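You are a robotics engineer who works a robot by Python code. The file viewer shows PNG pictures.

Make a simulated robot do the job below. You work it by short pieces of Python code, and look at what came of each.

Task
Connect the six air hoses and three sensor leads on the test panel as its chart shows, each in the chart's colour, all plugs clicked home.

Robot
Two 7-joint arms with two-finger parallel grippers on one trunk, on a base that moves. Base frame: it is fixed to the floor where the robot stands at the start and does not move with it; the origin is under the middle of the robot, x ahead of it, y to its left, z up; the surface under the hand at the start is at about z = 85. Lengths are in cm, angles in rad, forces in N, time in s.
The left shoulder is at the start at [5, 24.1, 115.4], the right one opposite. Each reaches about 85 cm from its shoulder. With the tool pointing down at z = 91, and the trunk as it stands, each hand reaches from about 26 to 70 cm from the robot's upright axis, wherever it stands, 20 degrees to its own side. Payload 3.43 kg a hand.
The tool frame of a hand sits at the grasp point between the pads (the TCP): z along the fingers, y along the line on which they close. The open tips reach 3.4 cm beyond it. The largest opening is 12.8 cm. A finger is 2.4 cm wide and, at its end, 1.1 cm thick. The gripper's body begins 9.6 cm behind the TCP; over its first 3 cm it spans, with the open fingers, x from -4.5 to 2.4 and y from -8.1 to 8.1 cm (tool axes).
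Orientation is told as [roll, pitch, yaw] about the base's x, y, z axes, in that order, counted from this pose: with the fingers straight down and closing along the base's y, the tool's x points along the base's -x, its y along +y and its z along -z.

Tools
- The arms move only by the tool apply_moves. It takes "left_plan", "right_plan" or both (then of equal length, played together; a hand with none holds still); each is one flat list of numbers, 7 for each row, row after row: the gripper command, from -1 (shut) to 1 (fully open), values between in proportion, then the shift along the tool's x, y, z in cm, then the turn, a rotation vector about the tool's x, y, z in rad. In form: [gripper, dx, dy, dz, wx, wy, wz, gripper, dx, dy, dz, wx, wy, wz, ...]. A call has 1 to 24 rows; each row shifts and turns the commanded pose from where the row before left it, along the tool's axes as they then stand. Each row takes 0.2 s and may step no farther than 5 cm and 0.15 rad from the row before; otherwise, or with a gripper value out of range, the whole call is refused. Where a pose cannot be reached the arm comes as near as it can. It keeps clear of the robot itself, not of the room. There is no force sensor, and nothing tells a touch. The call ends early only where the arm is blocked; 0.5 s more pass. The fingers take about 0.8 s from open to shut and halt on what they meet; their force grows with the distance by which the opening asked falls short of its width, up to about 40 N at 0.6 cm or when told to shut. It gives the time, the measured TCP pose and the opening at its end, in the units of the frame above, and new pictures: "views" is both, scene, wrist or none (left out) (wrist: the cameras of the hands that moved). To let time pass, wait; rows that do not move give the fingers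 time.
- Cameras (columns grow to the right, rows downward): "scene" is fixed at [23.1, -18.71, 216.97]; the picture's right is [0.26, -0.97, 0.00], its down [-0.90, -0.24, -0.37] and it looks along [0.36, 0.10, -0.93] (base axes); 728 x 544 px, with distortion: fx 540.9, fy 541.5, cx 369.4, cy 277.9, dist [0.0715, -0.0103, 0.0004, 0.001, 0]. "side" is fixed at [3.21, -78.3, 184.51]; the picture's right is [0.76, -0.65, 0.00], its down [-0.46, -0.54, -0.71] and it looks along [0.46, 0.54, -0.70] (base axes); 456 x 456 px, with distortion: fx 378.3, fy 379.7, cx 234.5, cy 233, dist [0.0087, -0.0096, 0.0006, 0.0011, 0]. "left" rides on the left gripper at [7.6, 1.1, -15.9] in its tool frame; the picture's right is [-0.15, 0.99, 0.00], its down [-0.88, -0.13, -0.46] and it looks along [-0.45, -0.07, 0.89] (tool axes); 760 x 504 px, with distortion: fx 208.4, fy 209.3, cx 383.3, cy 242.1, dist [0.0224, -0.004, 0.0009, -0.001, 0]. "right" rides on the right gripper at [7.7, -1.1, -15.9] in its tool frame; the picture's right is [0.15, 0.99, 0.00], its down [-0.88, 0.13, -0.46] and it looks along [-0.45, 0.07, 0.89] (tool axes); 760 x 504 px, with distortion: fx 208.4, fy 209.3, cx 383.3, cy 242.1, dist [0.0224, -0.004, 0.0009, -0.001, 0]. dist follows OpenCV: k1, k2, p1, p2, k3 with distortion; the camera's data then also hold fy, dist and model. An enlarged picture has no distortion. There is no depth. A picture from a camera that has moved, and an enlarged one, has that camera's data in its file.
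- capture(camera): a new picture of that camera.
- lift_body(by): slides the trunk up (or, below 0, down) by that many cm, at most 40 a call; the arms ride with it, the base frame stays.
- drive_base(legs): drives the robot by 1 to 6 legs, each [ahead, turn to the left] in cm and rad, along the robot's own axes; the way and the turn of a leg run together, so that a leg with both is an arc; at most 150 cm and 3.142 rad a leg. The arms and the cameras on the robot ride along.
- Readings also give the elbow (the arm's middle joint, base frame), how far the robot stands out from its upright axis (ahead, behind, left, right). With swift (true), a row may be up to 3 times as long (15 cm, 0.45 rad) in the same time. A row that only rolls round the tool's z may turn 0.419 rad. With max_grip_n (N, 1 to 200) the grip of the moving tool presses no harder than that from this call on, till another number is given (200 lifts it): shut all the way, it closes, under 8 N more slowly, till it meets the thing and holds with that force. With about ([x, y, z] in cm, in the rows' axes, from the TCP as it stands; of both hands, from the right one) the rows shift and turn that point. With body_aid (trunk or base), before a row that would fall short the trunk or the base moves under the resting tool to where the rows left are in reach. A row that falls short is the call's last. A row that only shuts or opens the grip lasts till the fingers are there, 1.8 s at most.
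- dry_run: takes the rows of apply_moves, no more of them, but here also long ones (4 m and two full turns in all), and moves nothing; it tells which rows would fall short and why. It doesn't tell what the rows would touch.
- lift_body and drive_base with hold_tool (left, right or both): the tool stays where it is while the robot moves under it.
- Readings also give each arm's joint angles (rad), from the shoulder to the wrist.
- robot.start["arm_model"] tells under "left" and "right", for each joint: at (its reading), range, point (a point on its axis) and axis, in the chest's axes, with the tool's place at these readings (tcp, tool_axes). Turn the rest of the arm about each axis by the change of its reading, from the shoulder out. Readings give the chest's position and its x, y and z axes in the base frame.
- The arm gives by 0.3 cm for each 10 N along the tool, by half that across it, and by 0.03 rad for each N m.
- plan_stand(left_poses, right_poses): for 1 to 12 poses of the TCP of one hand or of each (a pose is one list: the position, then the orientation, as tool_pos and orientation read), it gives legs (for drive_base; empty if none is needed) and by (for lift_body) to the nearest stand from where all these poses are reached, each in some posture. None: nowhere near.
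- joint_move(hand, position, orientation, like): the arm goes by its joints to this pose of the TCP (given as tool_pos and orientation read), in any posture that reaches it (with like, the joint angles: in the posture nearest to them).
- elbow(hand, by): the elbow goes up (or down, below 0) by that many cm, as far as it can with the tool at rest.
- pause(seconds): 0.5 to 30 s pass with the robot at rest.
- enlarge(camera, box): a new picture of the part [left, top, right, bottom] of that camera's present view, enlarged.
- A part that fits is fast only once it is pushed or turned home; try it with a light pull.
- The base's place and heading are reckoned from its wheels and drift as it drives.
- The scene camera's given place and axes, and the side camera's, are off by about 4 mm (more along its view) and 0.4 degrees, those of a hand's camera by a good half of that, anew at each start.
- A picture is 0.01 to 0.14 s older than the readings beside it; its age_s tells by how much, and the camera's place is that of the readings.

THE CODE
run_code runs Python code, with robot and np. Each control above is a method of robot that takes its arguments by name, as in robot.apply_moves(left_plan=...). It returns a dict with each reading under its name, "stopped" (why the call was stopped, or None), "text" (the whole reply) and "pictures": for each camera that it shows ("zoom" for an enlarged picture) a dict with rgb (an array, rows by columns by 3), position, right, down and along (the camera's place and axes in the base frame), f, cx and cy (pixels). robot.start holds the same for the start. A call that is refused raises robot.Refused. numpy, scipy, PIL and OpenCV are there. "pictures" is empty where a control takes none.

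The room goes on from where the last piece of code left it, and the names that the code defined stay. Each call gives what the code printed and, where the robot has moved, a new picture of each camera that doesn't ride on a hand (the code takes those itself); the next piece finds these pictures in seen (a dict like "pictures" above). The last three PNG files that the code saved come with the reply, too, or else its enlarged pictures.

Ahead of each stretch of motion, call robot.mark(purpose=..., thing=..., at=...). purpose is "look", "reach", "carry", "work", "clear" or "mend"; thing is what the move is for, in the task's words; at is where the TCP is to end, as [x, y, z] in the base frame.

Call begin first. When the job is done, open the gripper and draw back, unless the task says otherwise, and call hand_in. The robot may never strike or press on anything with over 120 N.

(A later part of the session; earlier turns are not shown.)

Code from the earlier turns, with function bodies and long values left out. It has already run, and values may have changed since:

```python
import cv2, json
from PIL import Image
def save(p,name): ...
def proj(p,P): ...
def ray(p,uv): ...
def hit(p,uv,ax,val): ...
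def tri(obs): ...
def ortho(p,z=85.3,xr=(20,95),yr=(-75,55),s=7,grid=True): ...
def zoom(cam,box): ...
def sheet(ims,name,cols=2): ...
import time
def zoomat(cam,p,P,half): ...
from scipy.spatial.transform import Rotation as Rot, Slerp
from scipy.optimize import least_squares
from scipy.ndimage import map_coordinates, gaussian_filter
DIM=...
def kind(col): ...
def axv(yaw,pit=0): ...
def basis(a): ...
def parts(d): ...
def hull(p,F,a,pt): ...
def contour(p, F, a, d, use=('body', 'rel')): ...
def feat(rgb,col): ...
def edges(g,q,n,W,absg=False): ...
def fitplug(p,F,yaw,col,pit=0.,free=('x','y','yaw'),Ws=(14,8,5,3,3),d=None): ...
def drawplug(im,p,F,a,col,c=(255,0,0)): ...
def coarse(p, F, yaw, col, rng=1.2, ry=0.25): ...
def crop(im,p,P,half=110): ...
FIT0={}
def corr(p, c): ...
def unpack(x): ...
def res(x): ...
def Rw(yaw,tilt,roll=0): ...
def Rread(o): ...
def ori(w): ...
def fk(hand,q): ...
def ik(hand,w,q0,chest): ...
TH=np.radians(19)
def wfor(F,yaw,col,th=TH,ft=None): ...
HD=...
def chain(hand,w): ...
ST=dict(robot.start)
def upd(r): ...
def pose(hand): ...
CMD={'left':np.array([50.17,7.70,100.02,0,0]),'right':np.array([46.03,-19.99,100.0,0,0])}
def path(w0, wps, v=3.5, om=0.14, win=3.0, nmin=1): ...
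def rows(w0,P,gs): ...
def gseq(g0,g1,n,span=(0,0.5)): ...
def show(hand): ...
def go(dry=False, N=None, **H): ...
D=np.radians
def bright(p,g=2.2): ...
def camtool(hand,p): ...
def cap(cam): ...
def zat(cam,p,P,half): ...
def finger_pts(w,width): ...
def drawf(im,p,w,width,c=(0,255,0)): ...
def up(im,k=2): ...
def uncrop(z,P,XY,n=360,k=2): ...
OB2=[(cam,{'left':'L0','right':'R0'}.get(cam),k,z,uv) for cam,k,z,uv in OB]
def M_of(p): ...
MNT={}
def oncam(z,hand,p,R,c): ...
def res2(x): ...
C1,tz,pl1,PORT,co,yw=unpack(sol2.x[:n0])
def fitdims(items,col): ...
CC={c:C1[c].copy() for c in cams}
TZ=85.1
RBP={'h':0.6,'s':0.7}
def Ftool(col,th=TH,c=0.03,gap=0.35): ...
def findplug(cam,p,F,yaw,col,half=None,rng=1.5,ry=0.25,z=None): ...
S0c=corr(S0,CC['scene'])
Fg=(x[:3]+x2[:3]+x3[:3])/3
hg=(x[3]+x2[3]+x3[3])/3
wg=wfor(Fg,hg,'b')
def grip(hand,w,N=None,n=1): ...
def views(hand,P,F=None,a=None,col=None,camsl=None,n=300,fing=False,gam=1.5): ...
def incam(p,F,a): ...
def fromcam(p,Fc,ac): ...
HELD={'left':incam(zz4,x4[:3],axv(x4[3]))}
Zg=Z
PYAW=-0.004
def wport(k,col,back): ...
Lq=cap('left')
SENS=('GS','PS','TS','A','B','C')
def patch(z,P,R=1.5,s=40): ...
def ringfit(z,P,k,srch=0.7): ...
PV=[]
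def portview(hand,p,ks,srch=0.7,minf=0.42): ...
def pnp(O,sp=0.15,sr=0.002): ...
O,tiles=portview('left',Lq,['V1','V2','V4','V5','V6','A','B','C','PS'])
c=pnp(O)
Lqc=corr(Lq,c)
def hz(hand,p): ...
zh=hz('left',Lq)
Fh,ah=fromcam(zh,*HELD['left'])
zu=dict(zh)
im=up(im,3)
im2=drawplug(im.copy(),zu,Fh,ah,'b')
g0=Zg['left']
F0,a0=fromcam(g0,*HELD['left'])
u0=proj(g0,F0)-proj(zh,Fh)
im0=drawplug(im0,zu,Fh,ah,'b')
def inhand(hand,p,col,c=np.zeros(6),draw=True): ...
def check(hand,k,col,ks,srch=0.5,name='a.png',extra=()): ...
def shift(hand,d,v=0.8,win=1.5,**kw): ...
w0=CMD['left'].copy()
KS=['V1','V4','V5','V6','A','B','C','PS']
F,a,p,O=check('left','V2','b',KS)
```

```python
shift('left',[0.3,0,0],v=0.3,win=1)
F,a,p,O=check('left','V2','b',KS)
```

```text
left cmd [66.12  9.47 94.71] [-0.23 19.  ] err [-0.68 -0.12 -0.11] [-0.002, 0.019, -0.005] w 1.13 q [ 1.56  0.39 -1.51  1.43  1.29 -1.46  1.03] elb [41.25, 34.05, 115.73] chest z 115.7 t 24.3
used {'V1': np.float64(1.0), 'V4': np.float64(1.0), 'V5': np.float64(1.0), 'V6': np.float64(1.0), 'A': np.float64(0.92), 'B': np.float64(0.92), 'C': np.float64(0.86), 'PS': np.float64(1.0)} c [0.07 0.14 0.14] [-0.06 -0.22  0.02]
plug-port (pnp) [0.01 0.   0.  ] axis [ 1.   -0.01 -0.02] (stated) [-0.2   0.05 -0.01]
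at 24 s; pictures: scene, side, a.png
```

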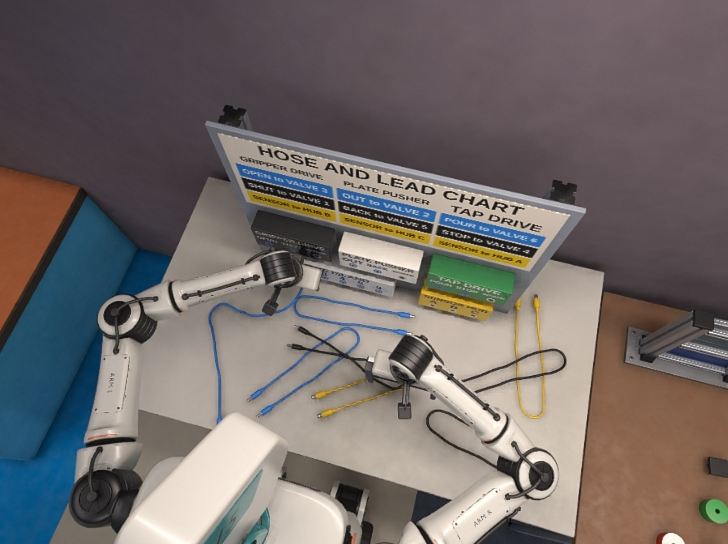

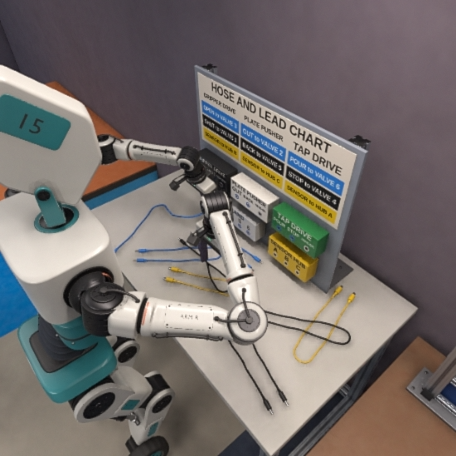

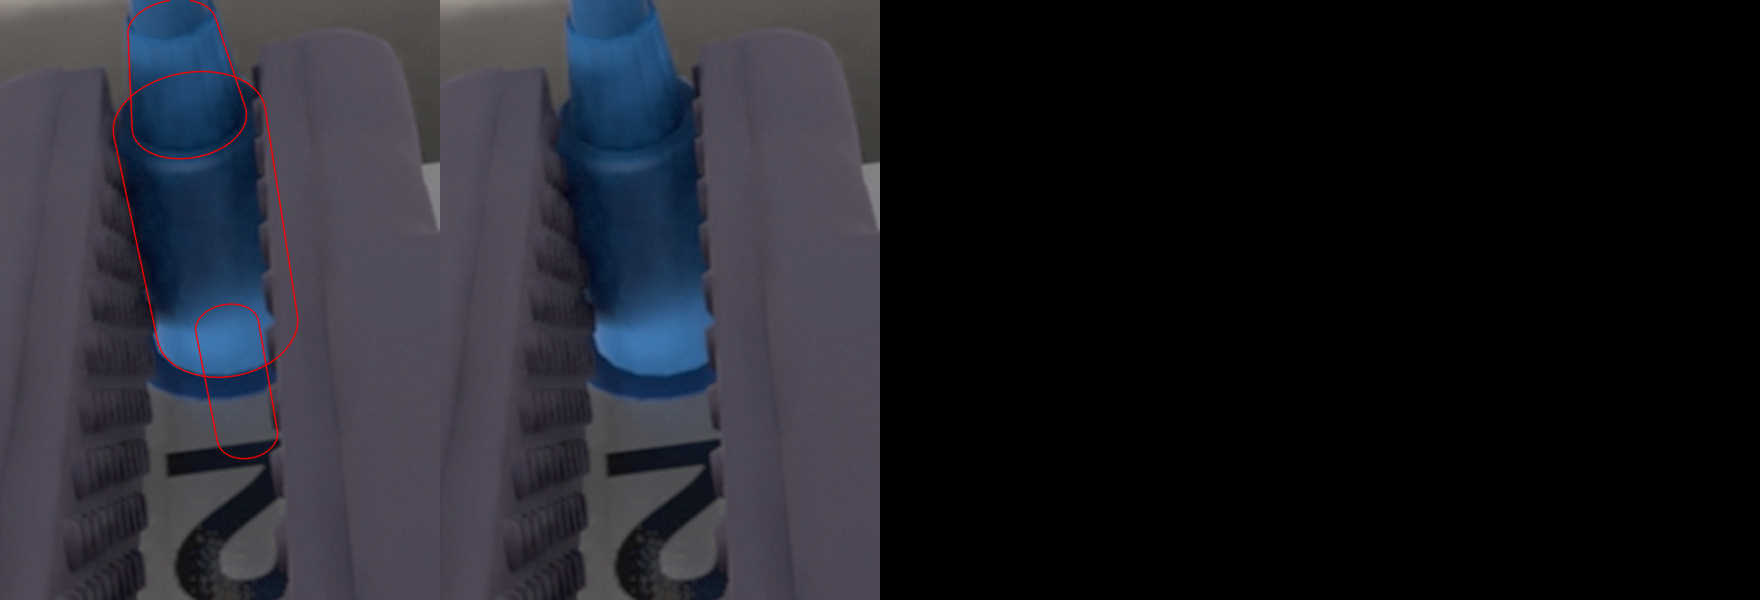

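```python
shift('left',[0.2,0,0],v=0.3,win=1)
F,a,p,O=check('left','V2','b',KS)
```

```text
left cmd [66.32  9.47 94.71] [-0.23 19.  ] err [-0.87 -0.12 -0.11] [-0.001, 0.02, -0.007] w 1.13 q [ 1.56  0.39 -1.51  1.42  1.29 -1.46  1.03] elb [41.25, 34.05, 115.73] chest z 115.53 t 24.8
used {'V1': np.float64(1.0), 'V4': np.float64(1.0), 'V5': np.float64(1.0), 'V6': np.float64(1.0), 'A': np.float64(0.92), 'B': np.float64(0.94), 'C': np.float64(0.88), 'PS': np.float64(1.0)} c [0.09 0.1  0.06] [-0.05 -0.17 -0.02]
plug-port (pnp) [ 0.02  0.   -0.  ] axis [ 1.   -0.01 -0.02] (stated) [-0.12  0.   -0.05]
at 25 s; pictures: scene, side, a.png
```

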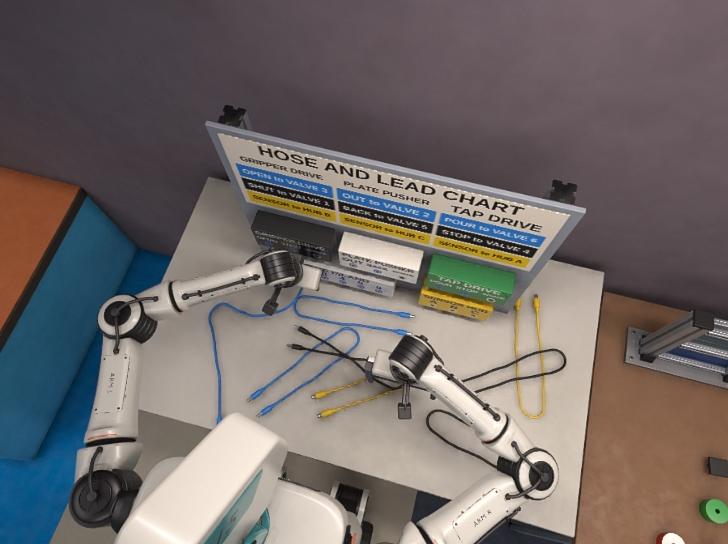

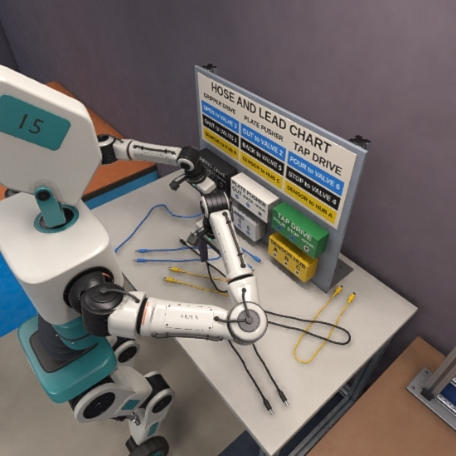

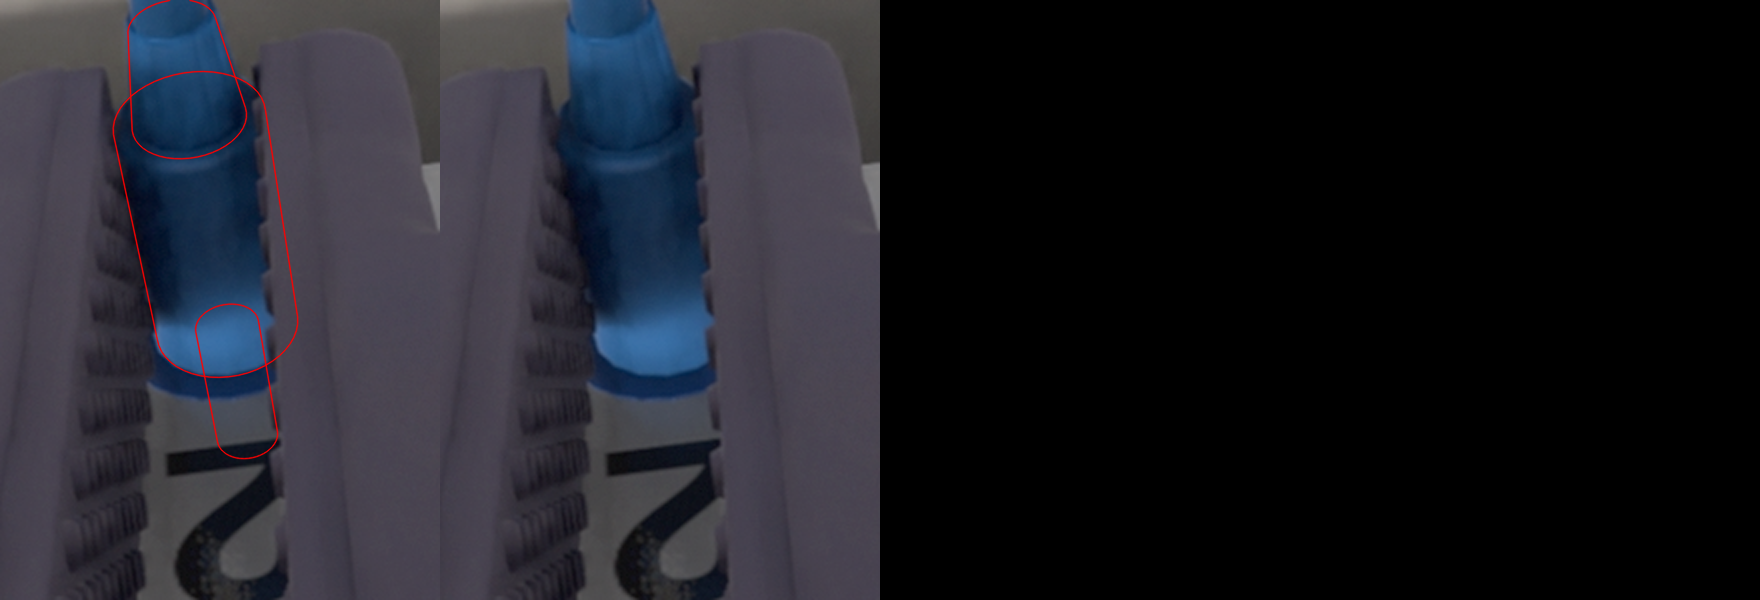

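```python
robot.mark(purpose='work',thing='light pull on the plug in VALVE 2',at=(CMD['left'][:3]-[1.2,0,0]).tolist())
shift('left',[-1.2,0,0],v=0.5,win=1)
F,a,p,O=check('left','V2','b',KS)
```

```text
left cmd [65.12  9.47 94.71] [-0.23 19.  ] err [ 0.25 -0.07 -0.04] [-0.002, -0.002, -0.003] w 1.13 q [ 1.56  0.41 -1.51  1.47  1.26 -1.45  1.06] elb [41.22, 34.81, 115.67] chest z 115.66 t 25.7
used {'V1': np.float64(1.0), 'V4': np.float64(1.0), 'V5': np.float64(1.0), 'V6': np.float64(1.0), 'A': np.float64(0.99), 'B': np.float64(0.96), 'C': np.float64(0.93), 'PS': np.float64(1.0)} c [0.15 0.04 0.22] [-0.02 -0.2  -0.06]
plug-port (pnp) [0.02 0.   0.  ] axis [ 1.   -0.01  0.  ] (stated) [-0.18 -0.05  0.12]
at 26 s; pictures: scene, side, a.png
```

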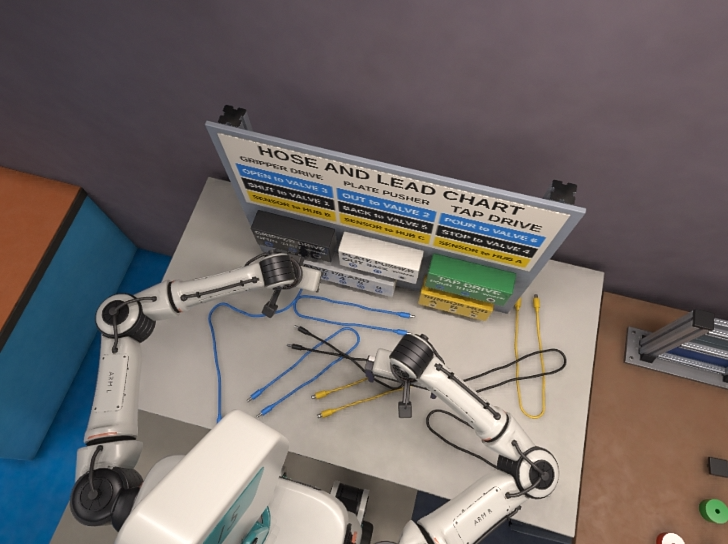

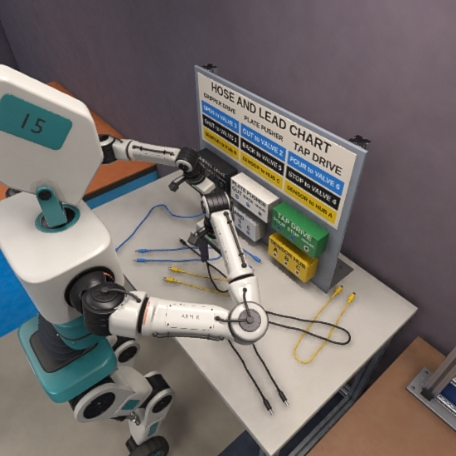

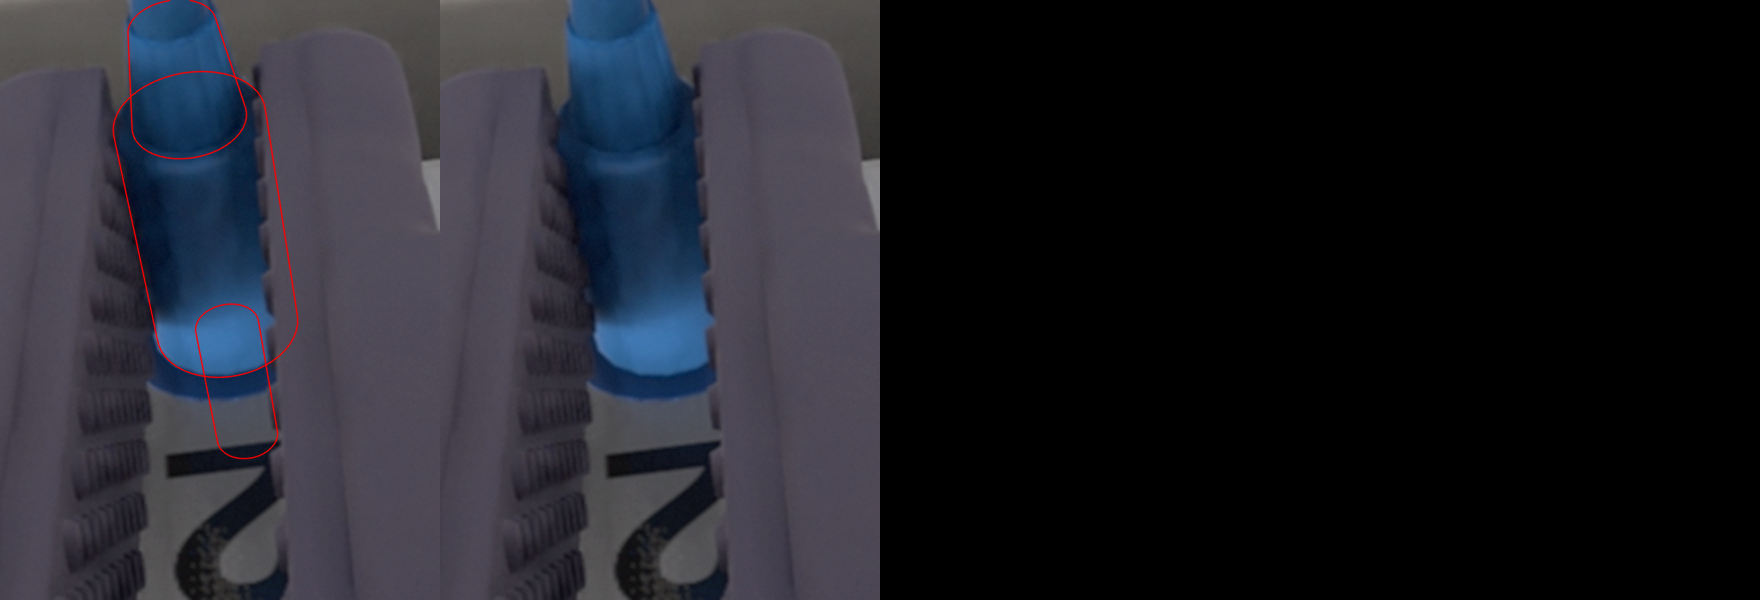

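```python
from scipy.optimize import minimize
from scipy.interpolate import splprep,splev
def resample(P,n):
    P=np.array(P,float); tck,u=splprep(P.T,s=0,k=min(3,len(P)-1)); Q=np.array(splev(np.linspace(0,1,600),tck)).T
    s=np.r_[0,np.cumsum(np.linalg.norm(np.diff(Q,axis=0),axis=1))]; t=np.linspace(0,s[-1],n+1)
    return np.stack([np.interp(t,s,Q[:,i]) for i in range(2)],1),s[-1]
def ushape(Fh,hh,Ff,hf,n=32):
    # from held plug front to free plug front
    Fh=np.array(Fh[:2]);Ff=np.array(Ff[:2]); a=axv(hh)[:2]; b=axv(hf)[:2]; m=(a+b)/np.linalg.norm(a+b); c=(Fh+Ff)/2; s=np.array([-m[1],m[0]]); s*=np.sign((Fh-c)@s)
    return resample([Fh,Fh-3*a,Fh-7*a,c-15*m+2.7*s,c-24*m+3.2*s,c-27.7*m+2.3*s,c-28.8*m,c-27.7*m-2.3*s,c-24*m-3.2*s,c-15*m-2.7*s,Ff-7*b,Ff-3*b,Ff],n)
def rod(P,L,traj,K,k0=None,mem=1.0):
    n=len(P)-1; ds=L/n; th=np.unwrap(np.arctan2(*np.diff(P,axis=0).T[::-1])); k0=np.diff(th)*mem if k0 is None else k0
    kk=np.full(n-1,K/ds); kk[0]*=20; kk[-1]*=20; P=P.copy(); hist=[P.copy()]; off=th[0]-traj[0][3]
    for x,y,z,yaw in traj[1:]:
        h_=max(z-85.6,0); s=np.arange(1,n+1)*ds; lift=0 if h_<0.3 else 7+1.1*h_
        w=ds*np.clip((s-lift)/3+0.5,0,1); w[-2:]*=2.5; i=np.searchsorted(s,lift+1.5); 
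        if 0<i<n: w[i]+=0.35*lift
        sc=np.where(s<lift,np.sqrt(max(1-(h_/max(lift,1e-6))**2,0.05)),1)*ds; t0=yaw+off
        def pts(t): return np.array([x,y])+np.cumsum(np.stack([np.cos(t),np.sin(t)],1)*sc[:,None],0)
        def f(v):
            t=np.r_[t0,v]; e=np.diff(t)-k0; d=pts(t)-P[1:]; r=np.sqrt((d*d).sum(1)+0.05**2)
            G=np.cumsum((w[:,None]*d/r[:,None])[::-1],0)[::-1]; g=sc*(-np.sin(t)*G[:,0]+np.cos(t)*G[:,1]); g[1:]+=kk*e; g[:-1]-=kk*e
            return 0.5*(kk*e*e).sum()+(w*r).sum(),g[1:]
        so=minimize(f,th[1:],jac=True,method='L-BFGS-B',options=dict(maxiter=250)); th=np.r_[t0,so.x]; P=np.vstack([[x,y],pts(th)]); hist.append(P.copy())
    return hist
def ftraj(w0,wps,col,final):
    W=np.vstack([w0,path(w0,wps+[final],v=1.5,om=0.08,win=4)]); return [(*(w[:3]+Rw(w[3],w[4])@Ftool(col)),w[3]) for w in W]
XR,YR,SS=(20,95),(-70,50),8
def topview(extra=None):
    return ortho(corr(robot.capture(camera='scene')['pictures']['scene'],CC['scene']),85.4,XR,YR,SS)
def px(P): P=np.array(P); return np.stack([(YR[1]-P[...,1])*SS,(XR[1]-P[...,0])*SS],-1)
def poly(im,P,c,t=1): cv2.polylines(im,[np.round(px(P)*16).astype(np.int32)],False,c,t,cv2.LINE_AA,4)
top=topview()
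U,L=ushape(Fg,hg,pl1['bL1']+1.2*axv(hg),hg); print(L)
w0=wg; pre=wport('V2','b',2.7)
tr=ftraj(w0,[w0+[0,0,2.5,D(5),0],[46.5,15,96,D(-110),TH],[53,10,96.5,D(-45),TH],pre+[-2.5,0,0.3,0,0]],'b',wport('V2','b',0))
im=top.copy(); poly(im,U,(255,255,255))
t=time.time()
for K,c in((300,(255,0,0)),(1000,(0,255,0)),(3000,(255,0,255))):
    H=rod(U,L,tr,K); poly(im,H[-1],c); print(K,H[-1][-1],time.time()-t)
Image.fromarray(im).save('a.png')
```

```text
61.08472714774939
300 [42.58 24.38] 0.5549590587615967
1000 [41.82 24.03] 0.8124825954437256
3000 [38.41 24.4 ] 1.090280294418335
at 26 s; pictures: a.png
```

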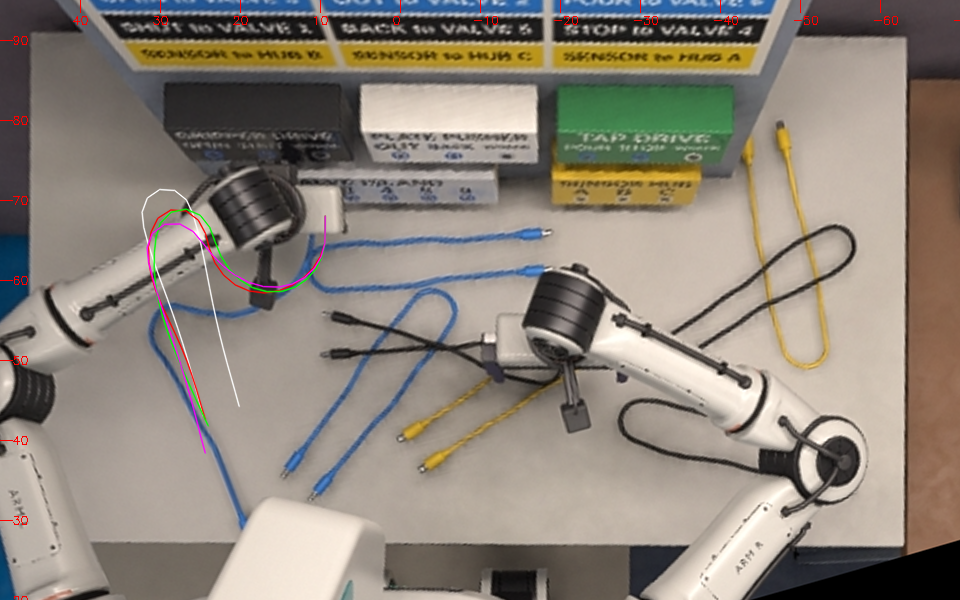

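```python
ims=[]
for mem in(1.0,0.7,0.4):
    im=top.copy(); poly(im,U,(255,255,255))
    for K,c in((200,(255,128,0)),(1000,(255,0,0)),(5000,(0,255,0)),(15000,(255,0,255)),(50000,(0,255,255))):
        H=rod(U,L,tr,K,mem=mem); poly(im,H[-1],c); print(mem,K,H[-1][-1])
    ims.append(im[130:600,0:450])
sheet(ims,'a.png',3)
```

```text
1.0 200 [42.7 24.5]
1.0 1000 [41.82 24.03]
1.0 5000 [34.53 23.01]
1.0 15000 [48.58 -9.08]
1.0 50000 [68.25  1.41]
0.7 200 [42.84 24.51]
0.7 1000 [42.52 24.05]
0.7 5000 [32.98 29.32]
0.7 15000 [19.1  23.73]
0.7 50000 [ 41.68 -17.01]
0.4 200 [42.98 24.5 ]
0.4 1000 [43.13 24.17]
0.4 5000 [34.12 47.97]
0.4 15000 [37.64 55.91]
0.4 50000 [15.28 -2.75]
at 26 s; pictures: a.png
```

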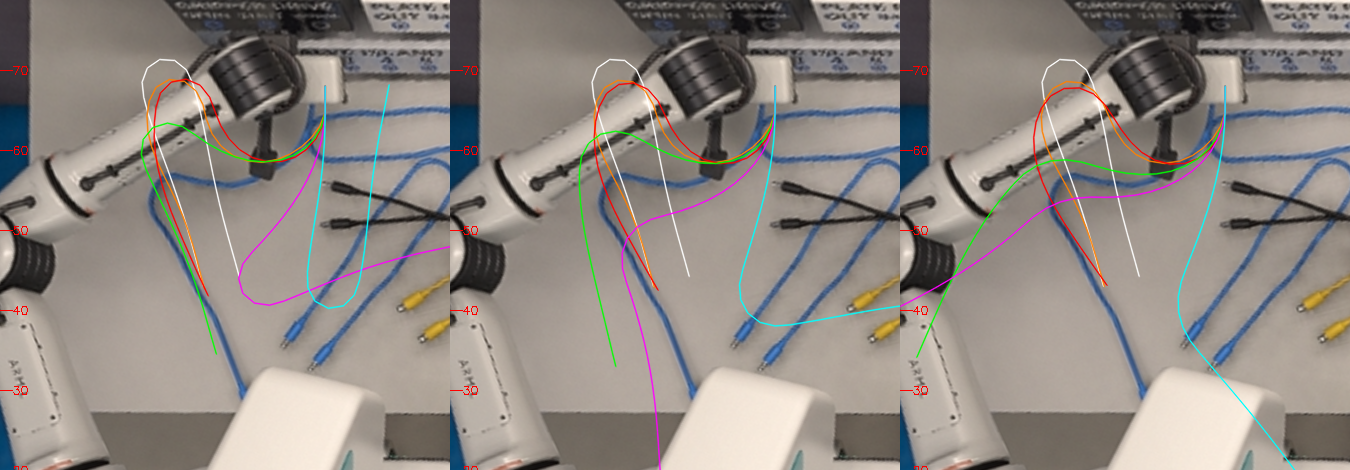

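```python
HD.update({'bC1':140,'bC2':143.2,'kC1':76.5,'kC2':92.8,'bP1':-84.6,'bP2':-84.7,'kR1':122.5,'kR2':126.2,'kN1':-103.3,'kN2':-103.3,'yC1':124.3,'yC2':122.7})
FP={k:pl1[k]+1.2*axv(D(HD[k])) for k in pl1}
def other(k): return k[:2]+('1' if k[2]=='2' else '2')
def shape(k):
    if k[:2]=='kC':
        P=[FP['kC1'][:2],[54.6,5],[53.6,1],[51.5,-5.5],[48.3,-11.5],[46.6,-16.5],[47.6,-20],[50.5,-20],[52.2,-16],[52,-10],[51.3,-3],[50.9,2],[50.8,5],FP['kC2'][:2]]
        return resample(P if k=='kC1' else P[::-1],32)
    return ushape(FP[k],D(HD[k]),FP[other(k)],D(HD[other(k)]))
def carrywps(w0,k,col,mid=None,zc=1.5):
    pre=wport(k,col,2.7); a=w0+[0,0,3,0,0]; b=pre+[-3,0,0.3,0,0]; a[3]+=0.05*(b[3]-w0[3])
    m=(a+b)/2; m[2]=pre[2]+zc; m[0]=min(m[0],56)
    if mid is not None: m[:2]=mid
    return [a,m,b]
def pred(k,port,mid=None,Ks=((5000,1.0),(8000,0.95),(9000,0.85)),im=None,c=(255,0,0),wps=None):
    U,L=shape(k); w0=wfor(FP[k],D(HD[k]),k[0]); tr=ftraj(w0,wps or carrywps(w0,port,k[0],mid),k[0],wport(port,k[0],0)); out=[]
    for K,mem in Ks:
        H=rod(U,L,tr,K*(0.5 if k[0]=='y' else 1),mem=mem); out.append((H[-1][-1].round(0).tolist(),round(min(h[:,0].min() for h in H))))
        if im is not None: poly(im,H[-1],c); cv2.circle(im,tuple(px(H[-1][-1]).astype(int)),4,c,-1)
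    if im is not None: poly(im,U,(255,255,255))
    print(k,port,out)
ims=[]
for ks,port in((('kC1','kC2'),'V1'),(('bC1','bC2'),'V3'),(('bP1','bP2'),'V6'),(('kN1','kN2'),'V4'),(('kR1','kR2'),'V5'),(('yC1','yC2'),'B')):
    im=top.copy()
    for k,c in zip(ks,((255,0,0),(0,255,0))): pred(k,port,im=im,c=c)
    ims.append(im[120:600,130:930])
sheet(ims,'a.png',2)
```

```text
kC1 V1 [([57.0, 24.0], 43), ([65.0, 21.0], 39), ([68.0, 12.0], 38)]
kC2 V1 [([66.0, 20.0], 41), ([67.0, 20.0], 38), ([61.0, 27.0], 38)]
bC1 V3 [([41.0, 12.0], 33), ([54.0, 18.0], 33), ([66.0, 10.0], 33)]
bC2 V3 [([37.0, 12.0], 33), ([36.0, 15.0], 33), ([32.0, 15.0], 32)]
bP1 V6 [([63.0, -16.0], 44), ([64.0, -18.0], 38), ([60.0, -22.0], 37)]
bP2 V6 [([66.0, -16.0], 49), ([67.0, -13.0], 43), ([68.0, -12.0], 44)]
kN1 V4 [([43.0, -33.0], 26), ([46.0, -30.0], 26), ([44.0, -31.0], 25)]
kN2 V4 [([47.0, -23.0], 32), ([56.0, -18.0], 31), ([68.0, -1.0], 33)]
kR1 V5 [([29.0, -23.0], 29), ([26.0, -15.0], 26), ([23.0, -25.0], 23)]
kR2 V5 [([68.0, -3.0], 41), ([69.0, -14.0], 38), ([69.0, -21.0], 39)]
yC1 B [([47.0, -14.0], 37), ([48.0, -14.0], 37), ([50.0, -15.0], 37)]
yC2 B [([45.0, -13.0], 37), ([44.0, -11.0], 36), ([42.0, -9.0], 35)]
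at 26 s; pictures: a.png
```

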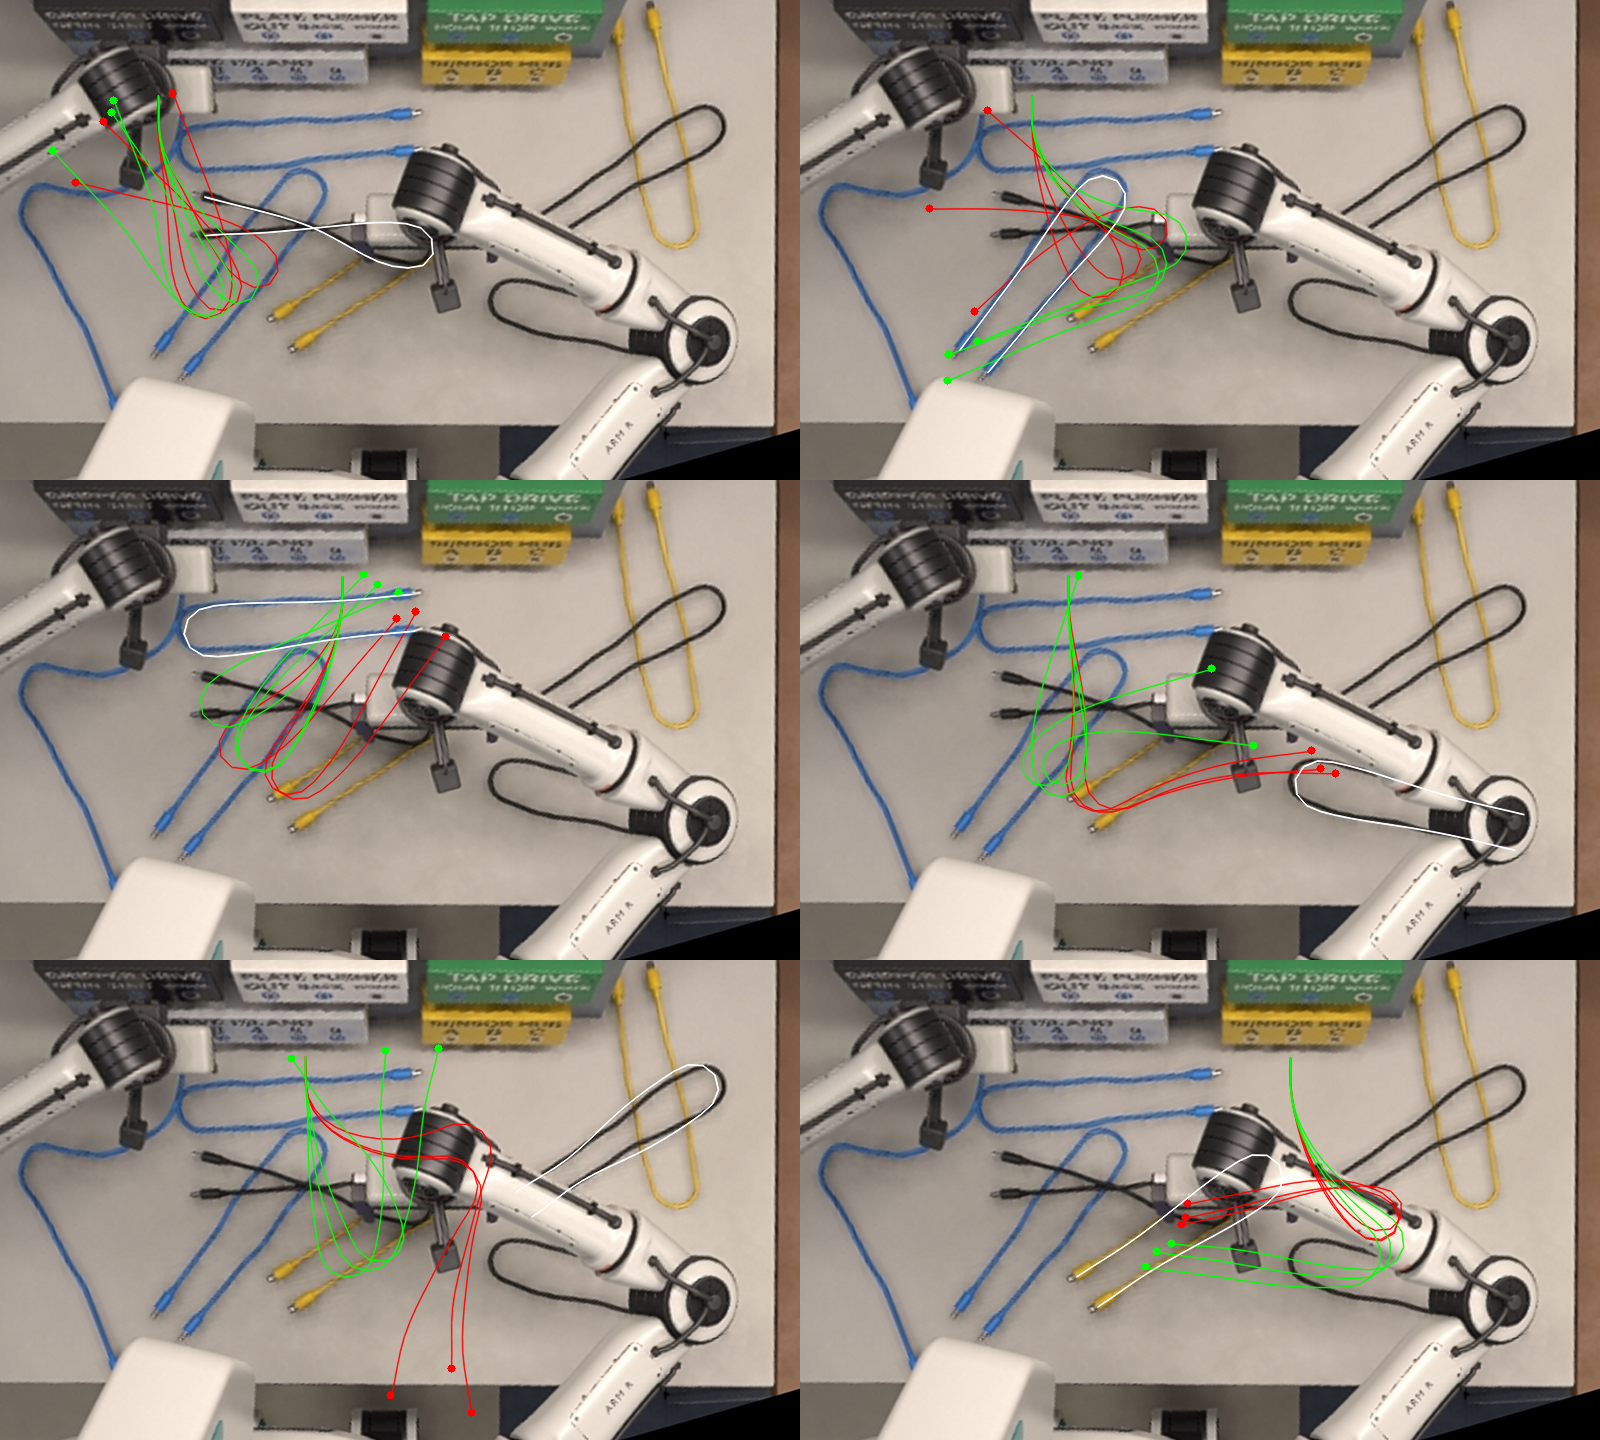

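```python
ims=[]
k='kC1'; w0=wfor(FP[k],D(HD[k]),'k'); pre=wport('V1','k',2.7)
for mid,yw_ in(((56,10),38),((56,20),60),((50,12),38),((58,3),10),((53,3),0),((60,14),70)):
    im=top.copy(); pred(k,'V1',im=im,wps=[w0+[0,0,3,0,0],np.array([*mid,96.5,D(yw_),TH]),pre+[-2,0,0.8,0,0]]); ims.append(im[120:600,50:600])
sheet(ims,'a.png',3)
```

```text
kC1 V1 [([56.0, 24.0], 44), ([64.0, 22.0], 40), ([68.0, 13.0], 39)]
kC1 V1 [([53.0, 24.0], 46), ([60.0, 25.0], 43), ([66.0, 18.0], 42)]
kC1 V1 [([60.0, 24.0], 40), ([66.0, 19.0], 37), ([68.0, 10.0], 36)]
kC1 V1 [([60.0, 23.0], 43), ([67.0, 17.0], 39), ([69.0, 8.0], 38)]
kC1 V1 [([65.0, 19.0], 37), ([68.0, 11.0], 34), ([67.0, 3.0], 33)]
kC1 V1 [([52.0, 23.0], 47), ([60.0, 24.0], 43), ([67.0, 17.0], 42)]
at 26 s; pictures: a.png
```

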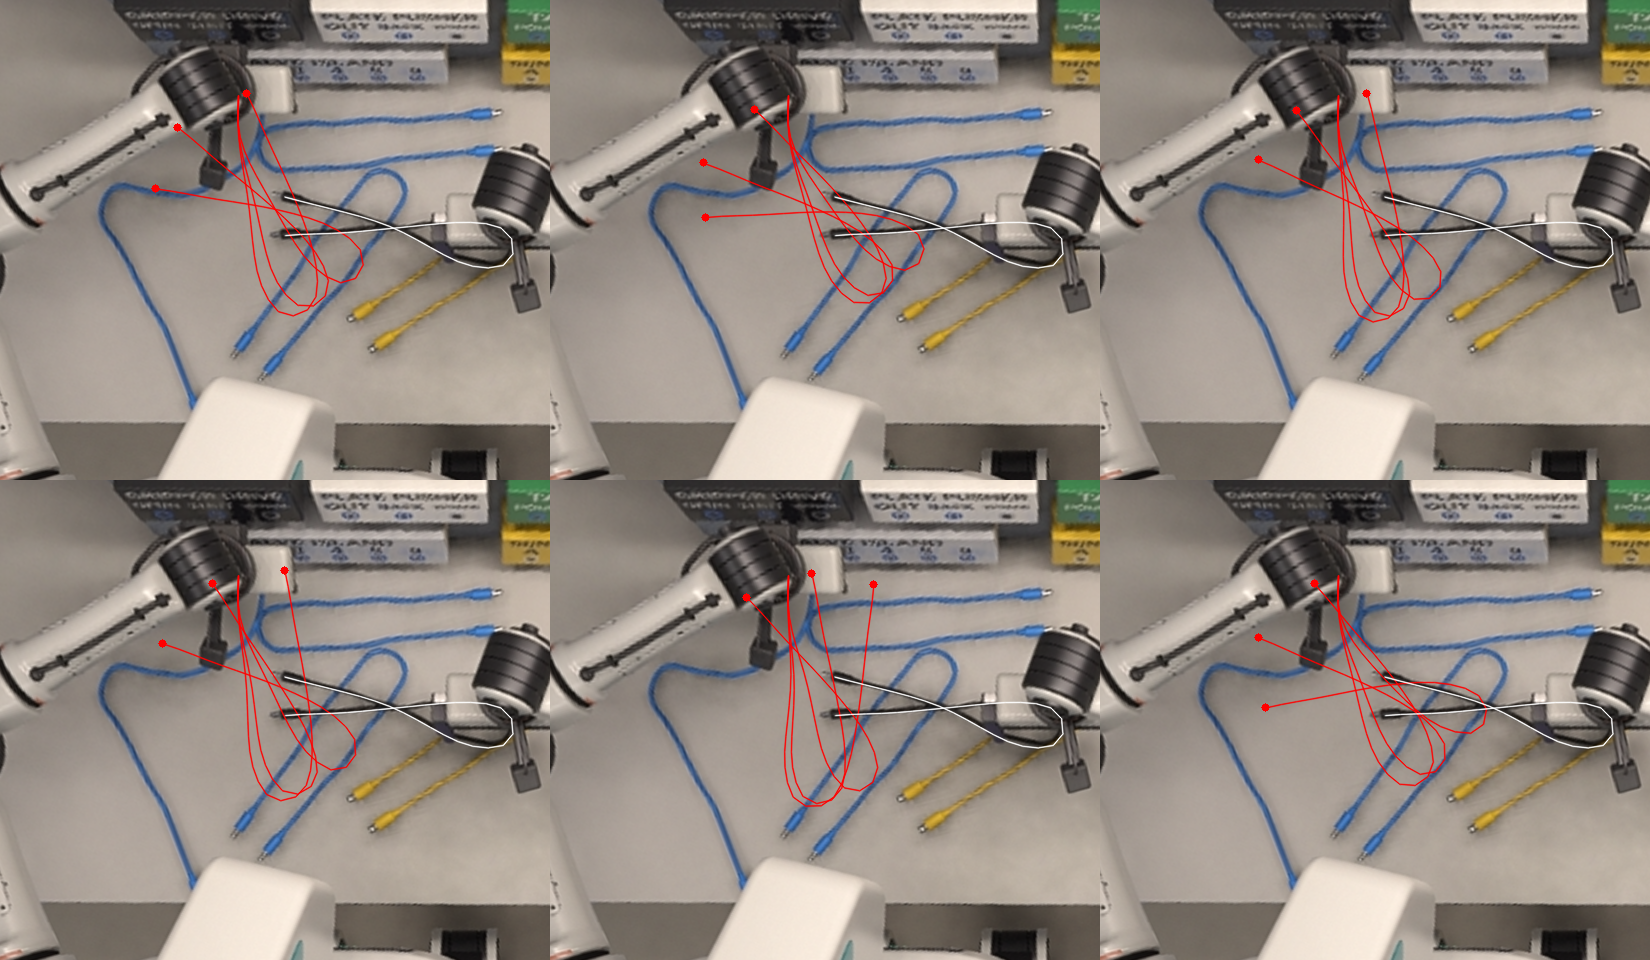

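```python
def fitmulti(Zs,F,yaw,col,pit=0.,Ws=(5,3,3),zprior=None,wts=None):
    d=DIM[kind(col)]; G=[feat(z['rgb'],col) for z in Zs]; x=np.array([*F,yaw,pit],float); off=np.zeros((len(Zs),2))
    def pts(x,z,l):
        a=axv(x[3],x[4]); u,v=basis(a); return proj(z,x[:3]+l@np.array([a,u,v]))
    sc=[z['f']/np.linalg.norm(z['position']-x[:3]) for z in Zs]
    for i,z in enumerate(Zs):
        F1,h1=coarse(z,F,yaw,col,0.6,0.07); xi,_=fitplug(z,F1,h1,col,Ws=(4,3)); off[i]=proj(z,xi[:3]-1.2*axv(xi[3]))-proj(z,np.array(F)-1.2*axv(yaw))
    for W in Ws:
        dat=[]
        for i,z in enumerate(Zs):
            l,n,_=contour(z,x[:3],axv(x[3],x[4]),d); q=pts(x,z,l)+off[i]; t,st=edges(G[i],q,n,W); dat.append((l,n,q+n*t[:,None],np.clip(st/np.percentile(st,70),0,1)**2))
        def f(y):
            r=[]
            for i,z in enumerate(Zs):
                l,n,tg,w=dat[i]; o=y[5+2*i:7+2*i]; r+=list(w*((pts(y[:5],z,l)+o-tg)*n).sum(1))+list(o/sc[i]/0.08*0.7)
            zc=y[2]-1.2*np.sin(y[4]); r.append((zc-TZ-RBP[kind(col)]-1.2*abs(np.sin(y[4])))/(zprior or 0.1)*0.7); r.append(y[4]/0.1)
            return np.array(r)
        s=least_squares(f,np.r_[x,off.ravel()],loss='soft_l1',f_scale=0.7); x=s.x[:5]; off=s.x[5:].reshape(-1,2)
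    ims=[]
    for i,z in enumerate(Zs):
        zz=dict(z); zz['cx']+=off[i,0]; zz['cy']+=off[i,1]; ims.append(up(crop(drawplug(bright(z,1.5),zz,x[:3],axv(x[3],x[4]),col),zz,x[:3]-axv(x[3]),130),1.5))
    print('multi',x[:3],np.degrees(x[3:]),'off cm',(off/np.array(sc)[:,None]).round(2).tolist()); return x,ims
def release_wps(hand):
    w=CMD[hand]; return [(w+[-0.05,0,0.05,0,0],0.05),(w+[-1.8,0,3.2,0,0],2.2)]
def release(hand,wd=2.8):
    robot.mark(purpose='clear',thing='plug just connected',at=(CMD[hand][:3]+[-1.8,0,3.2]).tolist()); return grip(hand,wd)
def liftoff(hand): return (CMD[hand]+[-1.8,0,3.2,0,0],2.2)
release('left',3.2)
h=D(76.5); F=FP['kC1']; wg=wfor(F,h,'k')
robot.mark(purpose='reach',thing='black hose plug for VALVE 1',at=wg[:3].tolist())
go(left=dict(wps=[liftoff('left'),[58,7.5,98,D(40),TH],wg+[0,0,6,0,0],(wg+[0,0,3.5,0,0],2)]))
Lp=cap('left'); x,im,zz=findplug('left',Lp,F,h,'k')
xm,ims=fitmulti([zz,zat('scene',S0c,F,60),corr(FIT0['left','kC1'][0],CC['left']),corr([o[3] for o in OB2 if o[1]=='Lp' and o[2]=='kC1'][0],CC['left'])],x[:3],x[3],'k')
sheet([Lp,im],'a.png'); sheet(ims,'b.png',4)
```

```text
left cmd [65.12  9.47 94.71] [-0.23 19.  ] err [0.02 0.01 0.02] [-0.001, -0.006, -0.001] w 3.2 q [ 1.56  0.41 -1.51  1.48  1.26 -1.46  1.07] elb [40.9, 34.82, 115.46] chest z 115.61 t 26.7
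left cmd [54.83  5.71 92.26] [76.5 19. ] err [-0.11 -0.01  0.08] [-0.001, 0.0, 0.001] w 3.2 q [ 1.62  0.14 -1.65  1.43  1.47 -1.79  2.61] elb [42.7, 26.8, 116.39] chest z 115.09 t 30.2
left plug [55.35  8.09 85.7 ] 76.3 res 0.14
multi [55.42  8.14 85.71] [76.22 -1.15] off cm [[0.05, -0.08], [0.02, -0.81], [-0.0, -0.07], [-0.01, 0.07]]
at 30 s; pictures: scene, side, a.png, b.png
```

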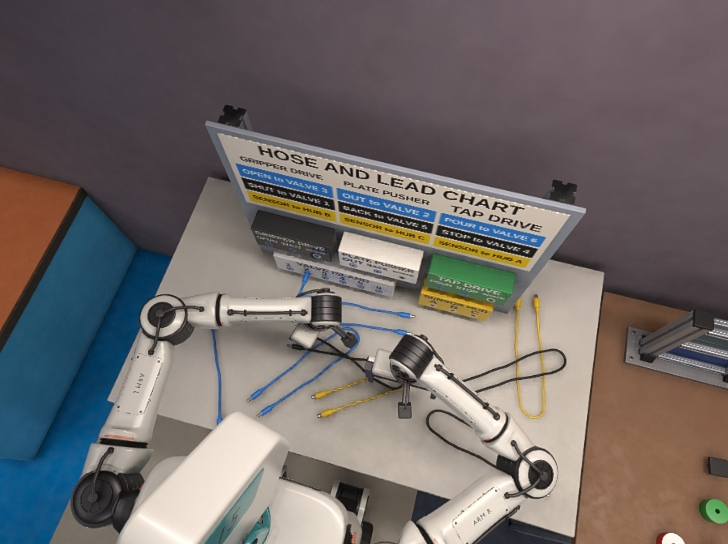

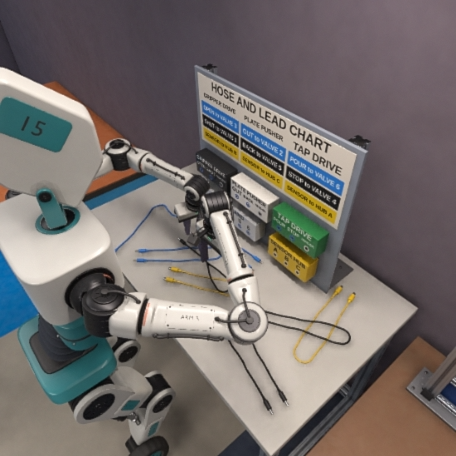

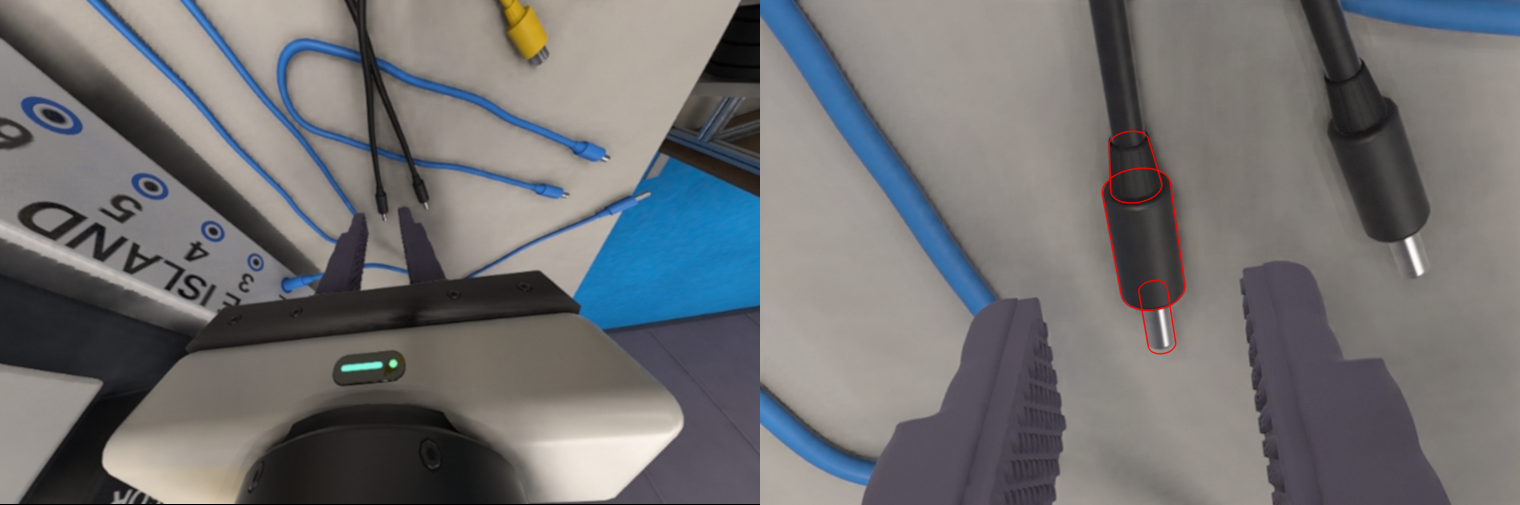

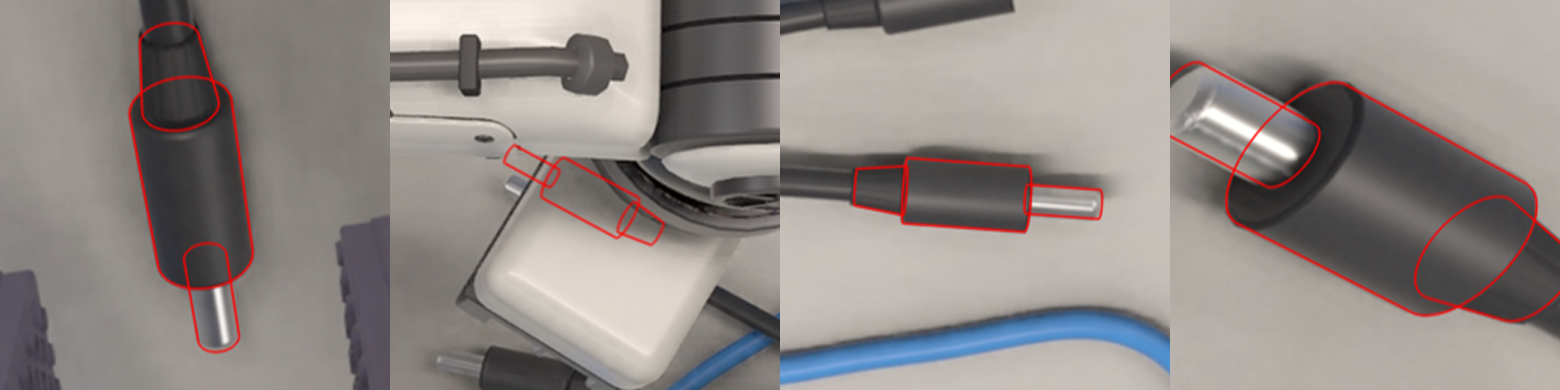

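```python
def grasp(hand,F,yaw,col,pit=0.,th=TH,dz=0.):
    wg=wfor([F[0],F[1],TZ+RBP[kind(col)]+dz],yaw,col,th); wg[3]+=2*np.pi*np.round((CMD[hand][3]-wg[3])/(2*np.pi))
    go(**{hand:dict(wps=[wg],v=1.6,win=2)})
    p=cap(hand); zz=hz(hand,p); F0=np.array(F,float)
    F1,h1=coarse(zz,F0,yaw,col,0.5,0.07); x,e=fitplug(zz,F1,h1,col,pit=pit,Ws=(5,3,3)); print('at grasp',x[:3]-F0,np.degrees(x[3]-yaw),e)
    # the closing fingers centre and straighten the plug: keep only its place along its axis
    Fc,ac=incam(zz,x[:3],axv(x[3],pit)); t,M=MOUNT(hand); Ft=t+M@Fc; at=M@ac; print('in tool',Ft,at,'nominal',Ftool(col,th))
    Ft[1]=Y0[hand]; at[1]=0; at/=np.linalg.norm(at); HELD[hand]=(M.T@(Ft-t),M.T@at)
    grip(hand,0); return inhand(hand,cap(hand),col)
def MOUNT(hand):
    t,M=MNT[hand]; c=CC[hand]; return t+M@c[:3],M@Rot.from_rotvec(c[3:]).as_matrix()
def heldtool(hand):
    t,M=MOUNT(hand); return t+M@HELD[hand][0],M@HELD[hand][1]
print('first grasp in tool',heldtool('left'))
Y0={'left':heldtool('left')[0][1],'right':0.}
ims=grasp('left',[55.40,8.12,85.71],D(76.3),'k',pit=D(-1.1))
def wins(hand,k,back):
    Ft,at=heldtool(hand); th=np.arctan2(at[2],-at[0]); return np.r_[PORT[k]-back*axv(PYAW)-Rw(PYAW,th)@Ft,PYAW,th]
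sheet(ims,'b.png',2)
if 0.95<ST['left_width']<1.3:
    pre=wins('left','V1',2.5); w0=CMD['left']
    robot.mark(purpose='carry',thing='black hose plug to VALVE 1',at=wins('left','V1',0)[:3].tolist())
    go(left=dict(wps=[(w0+[0,0.7,3,0,0],2.5),[57.5,14,96.5,D(62),TH],pre+[-1.8,0,1.0,0,0],(pre,1.5)],win=2.5))
    KS=['V1','V3','V4','V5','V6','A','B','PS','BACK']
    F,a,p,O=check('left','V1','k',KS); save(p,'c.png')
```

```text
first grasp in tool (array([-1.44,  0.01,  3.72]), array([-0.94,  0.  ,  0.33]))
left cmd [54.79  5.6  88.74] [76.3 19. ] err [-0.05 -0.08 -0.01] [-0.001, 0.0, 0.004] w 3.2 q [ 1.56  0.13 -1.69  1.42  1.41 -1.74  2.62] elb [42.7, 26.23, 114.91] chest z 115.44 t 31.4
at grasp [-0.1  -0.07  0.  ] -0.13447220735398824 0.36495066683754973
in tool [-1.32  0.06  3.55] [-0.94 -0.    0.35] nominal [-1.46  0.    3.71]
left cmd [54.79  5.6  88.74] [76.3 19. ] err [-0.05 -0.08 -0.02] [-0.001, 0.0, 0.004] w 1.1 q [ 1.56  0.13 -1.69  1.42  1.41 -1.74  2.62] elb [42.7, 26.23, 114.91] chest z 115.44 t 32.2
left cmd [63.14 14.01 94.43] [-0.23 20.22] err [-0.07  0.13  0.01] [0.001, 0.001, 0.002] w 1.1 q [ 1.66  0.58 -1.65  1.65  1.32 -1.36  1.11] elb [38.82, 39.6, 117.76] chest z 115.55 t 35.7
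used {'V1': np.float64(0.53), 'V3': np.float64(1.0), 'V4': np.float64(1.0), 'V5': np.float64(1.0), 'V6': np.float64(1.0), 'A': np.float64(0.89), 'B': np.float64(0.96), 'PS': np.float64(1.0), 'BACK': np.float64(1.0)} c [0.04 0.05 0.1 ] [-0.02 -0.09  0.01]
plug-port (pnp) [-2.45  0.04  0.02] axis [ 1. -0. -0.] (stated) [-2.56  0.05  0.05]
at 36 s; pictures: scene, side, b.png, a.png, c.png
```

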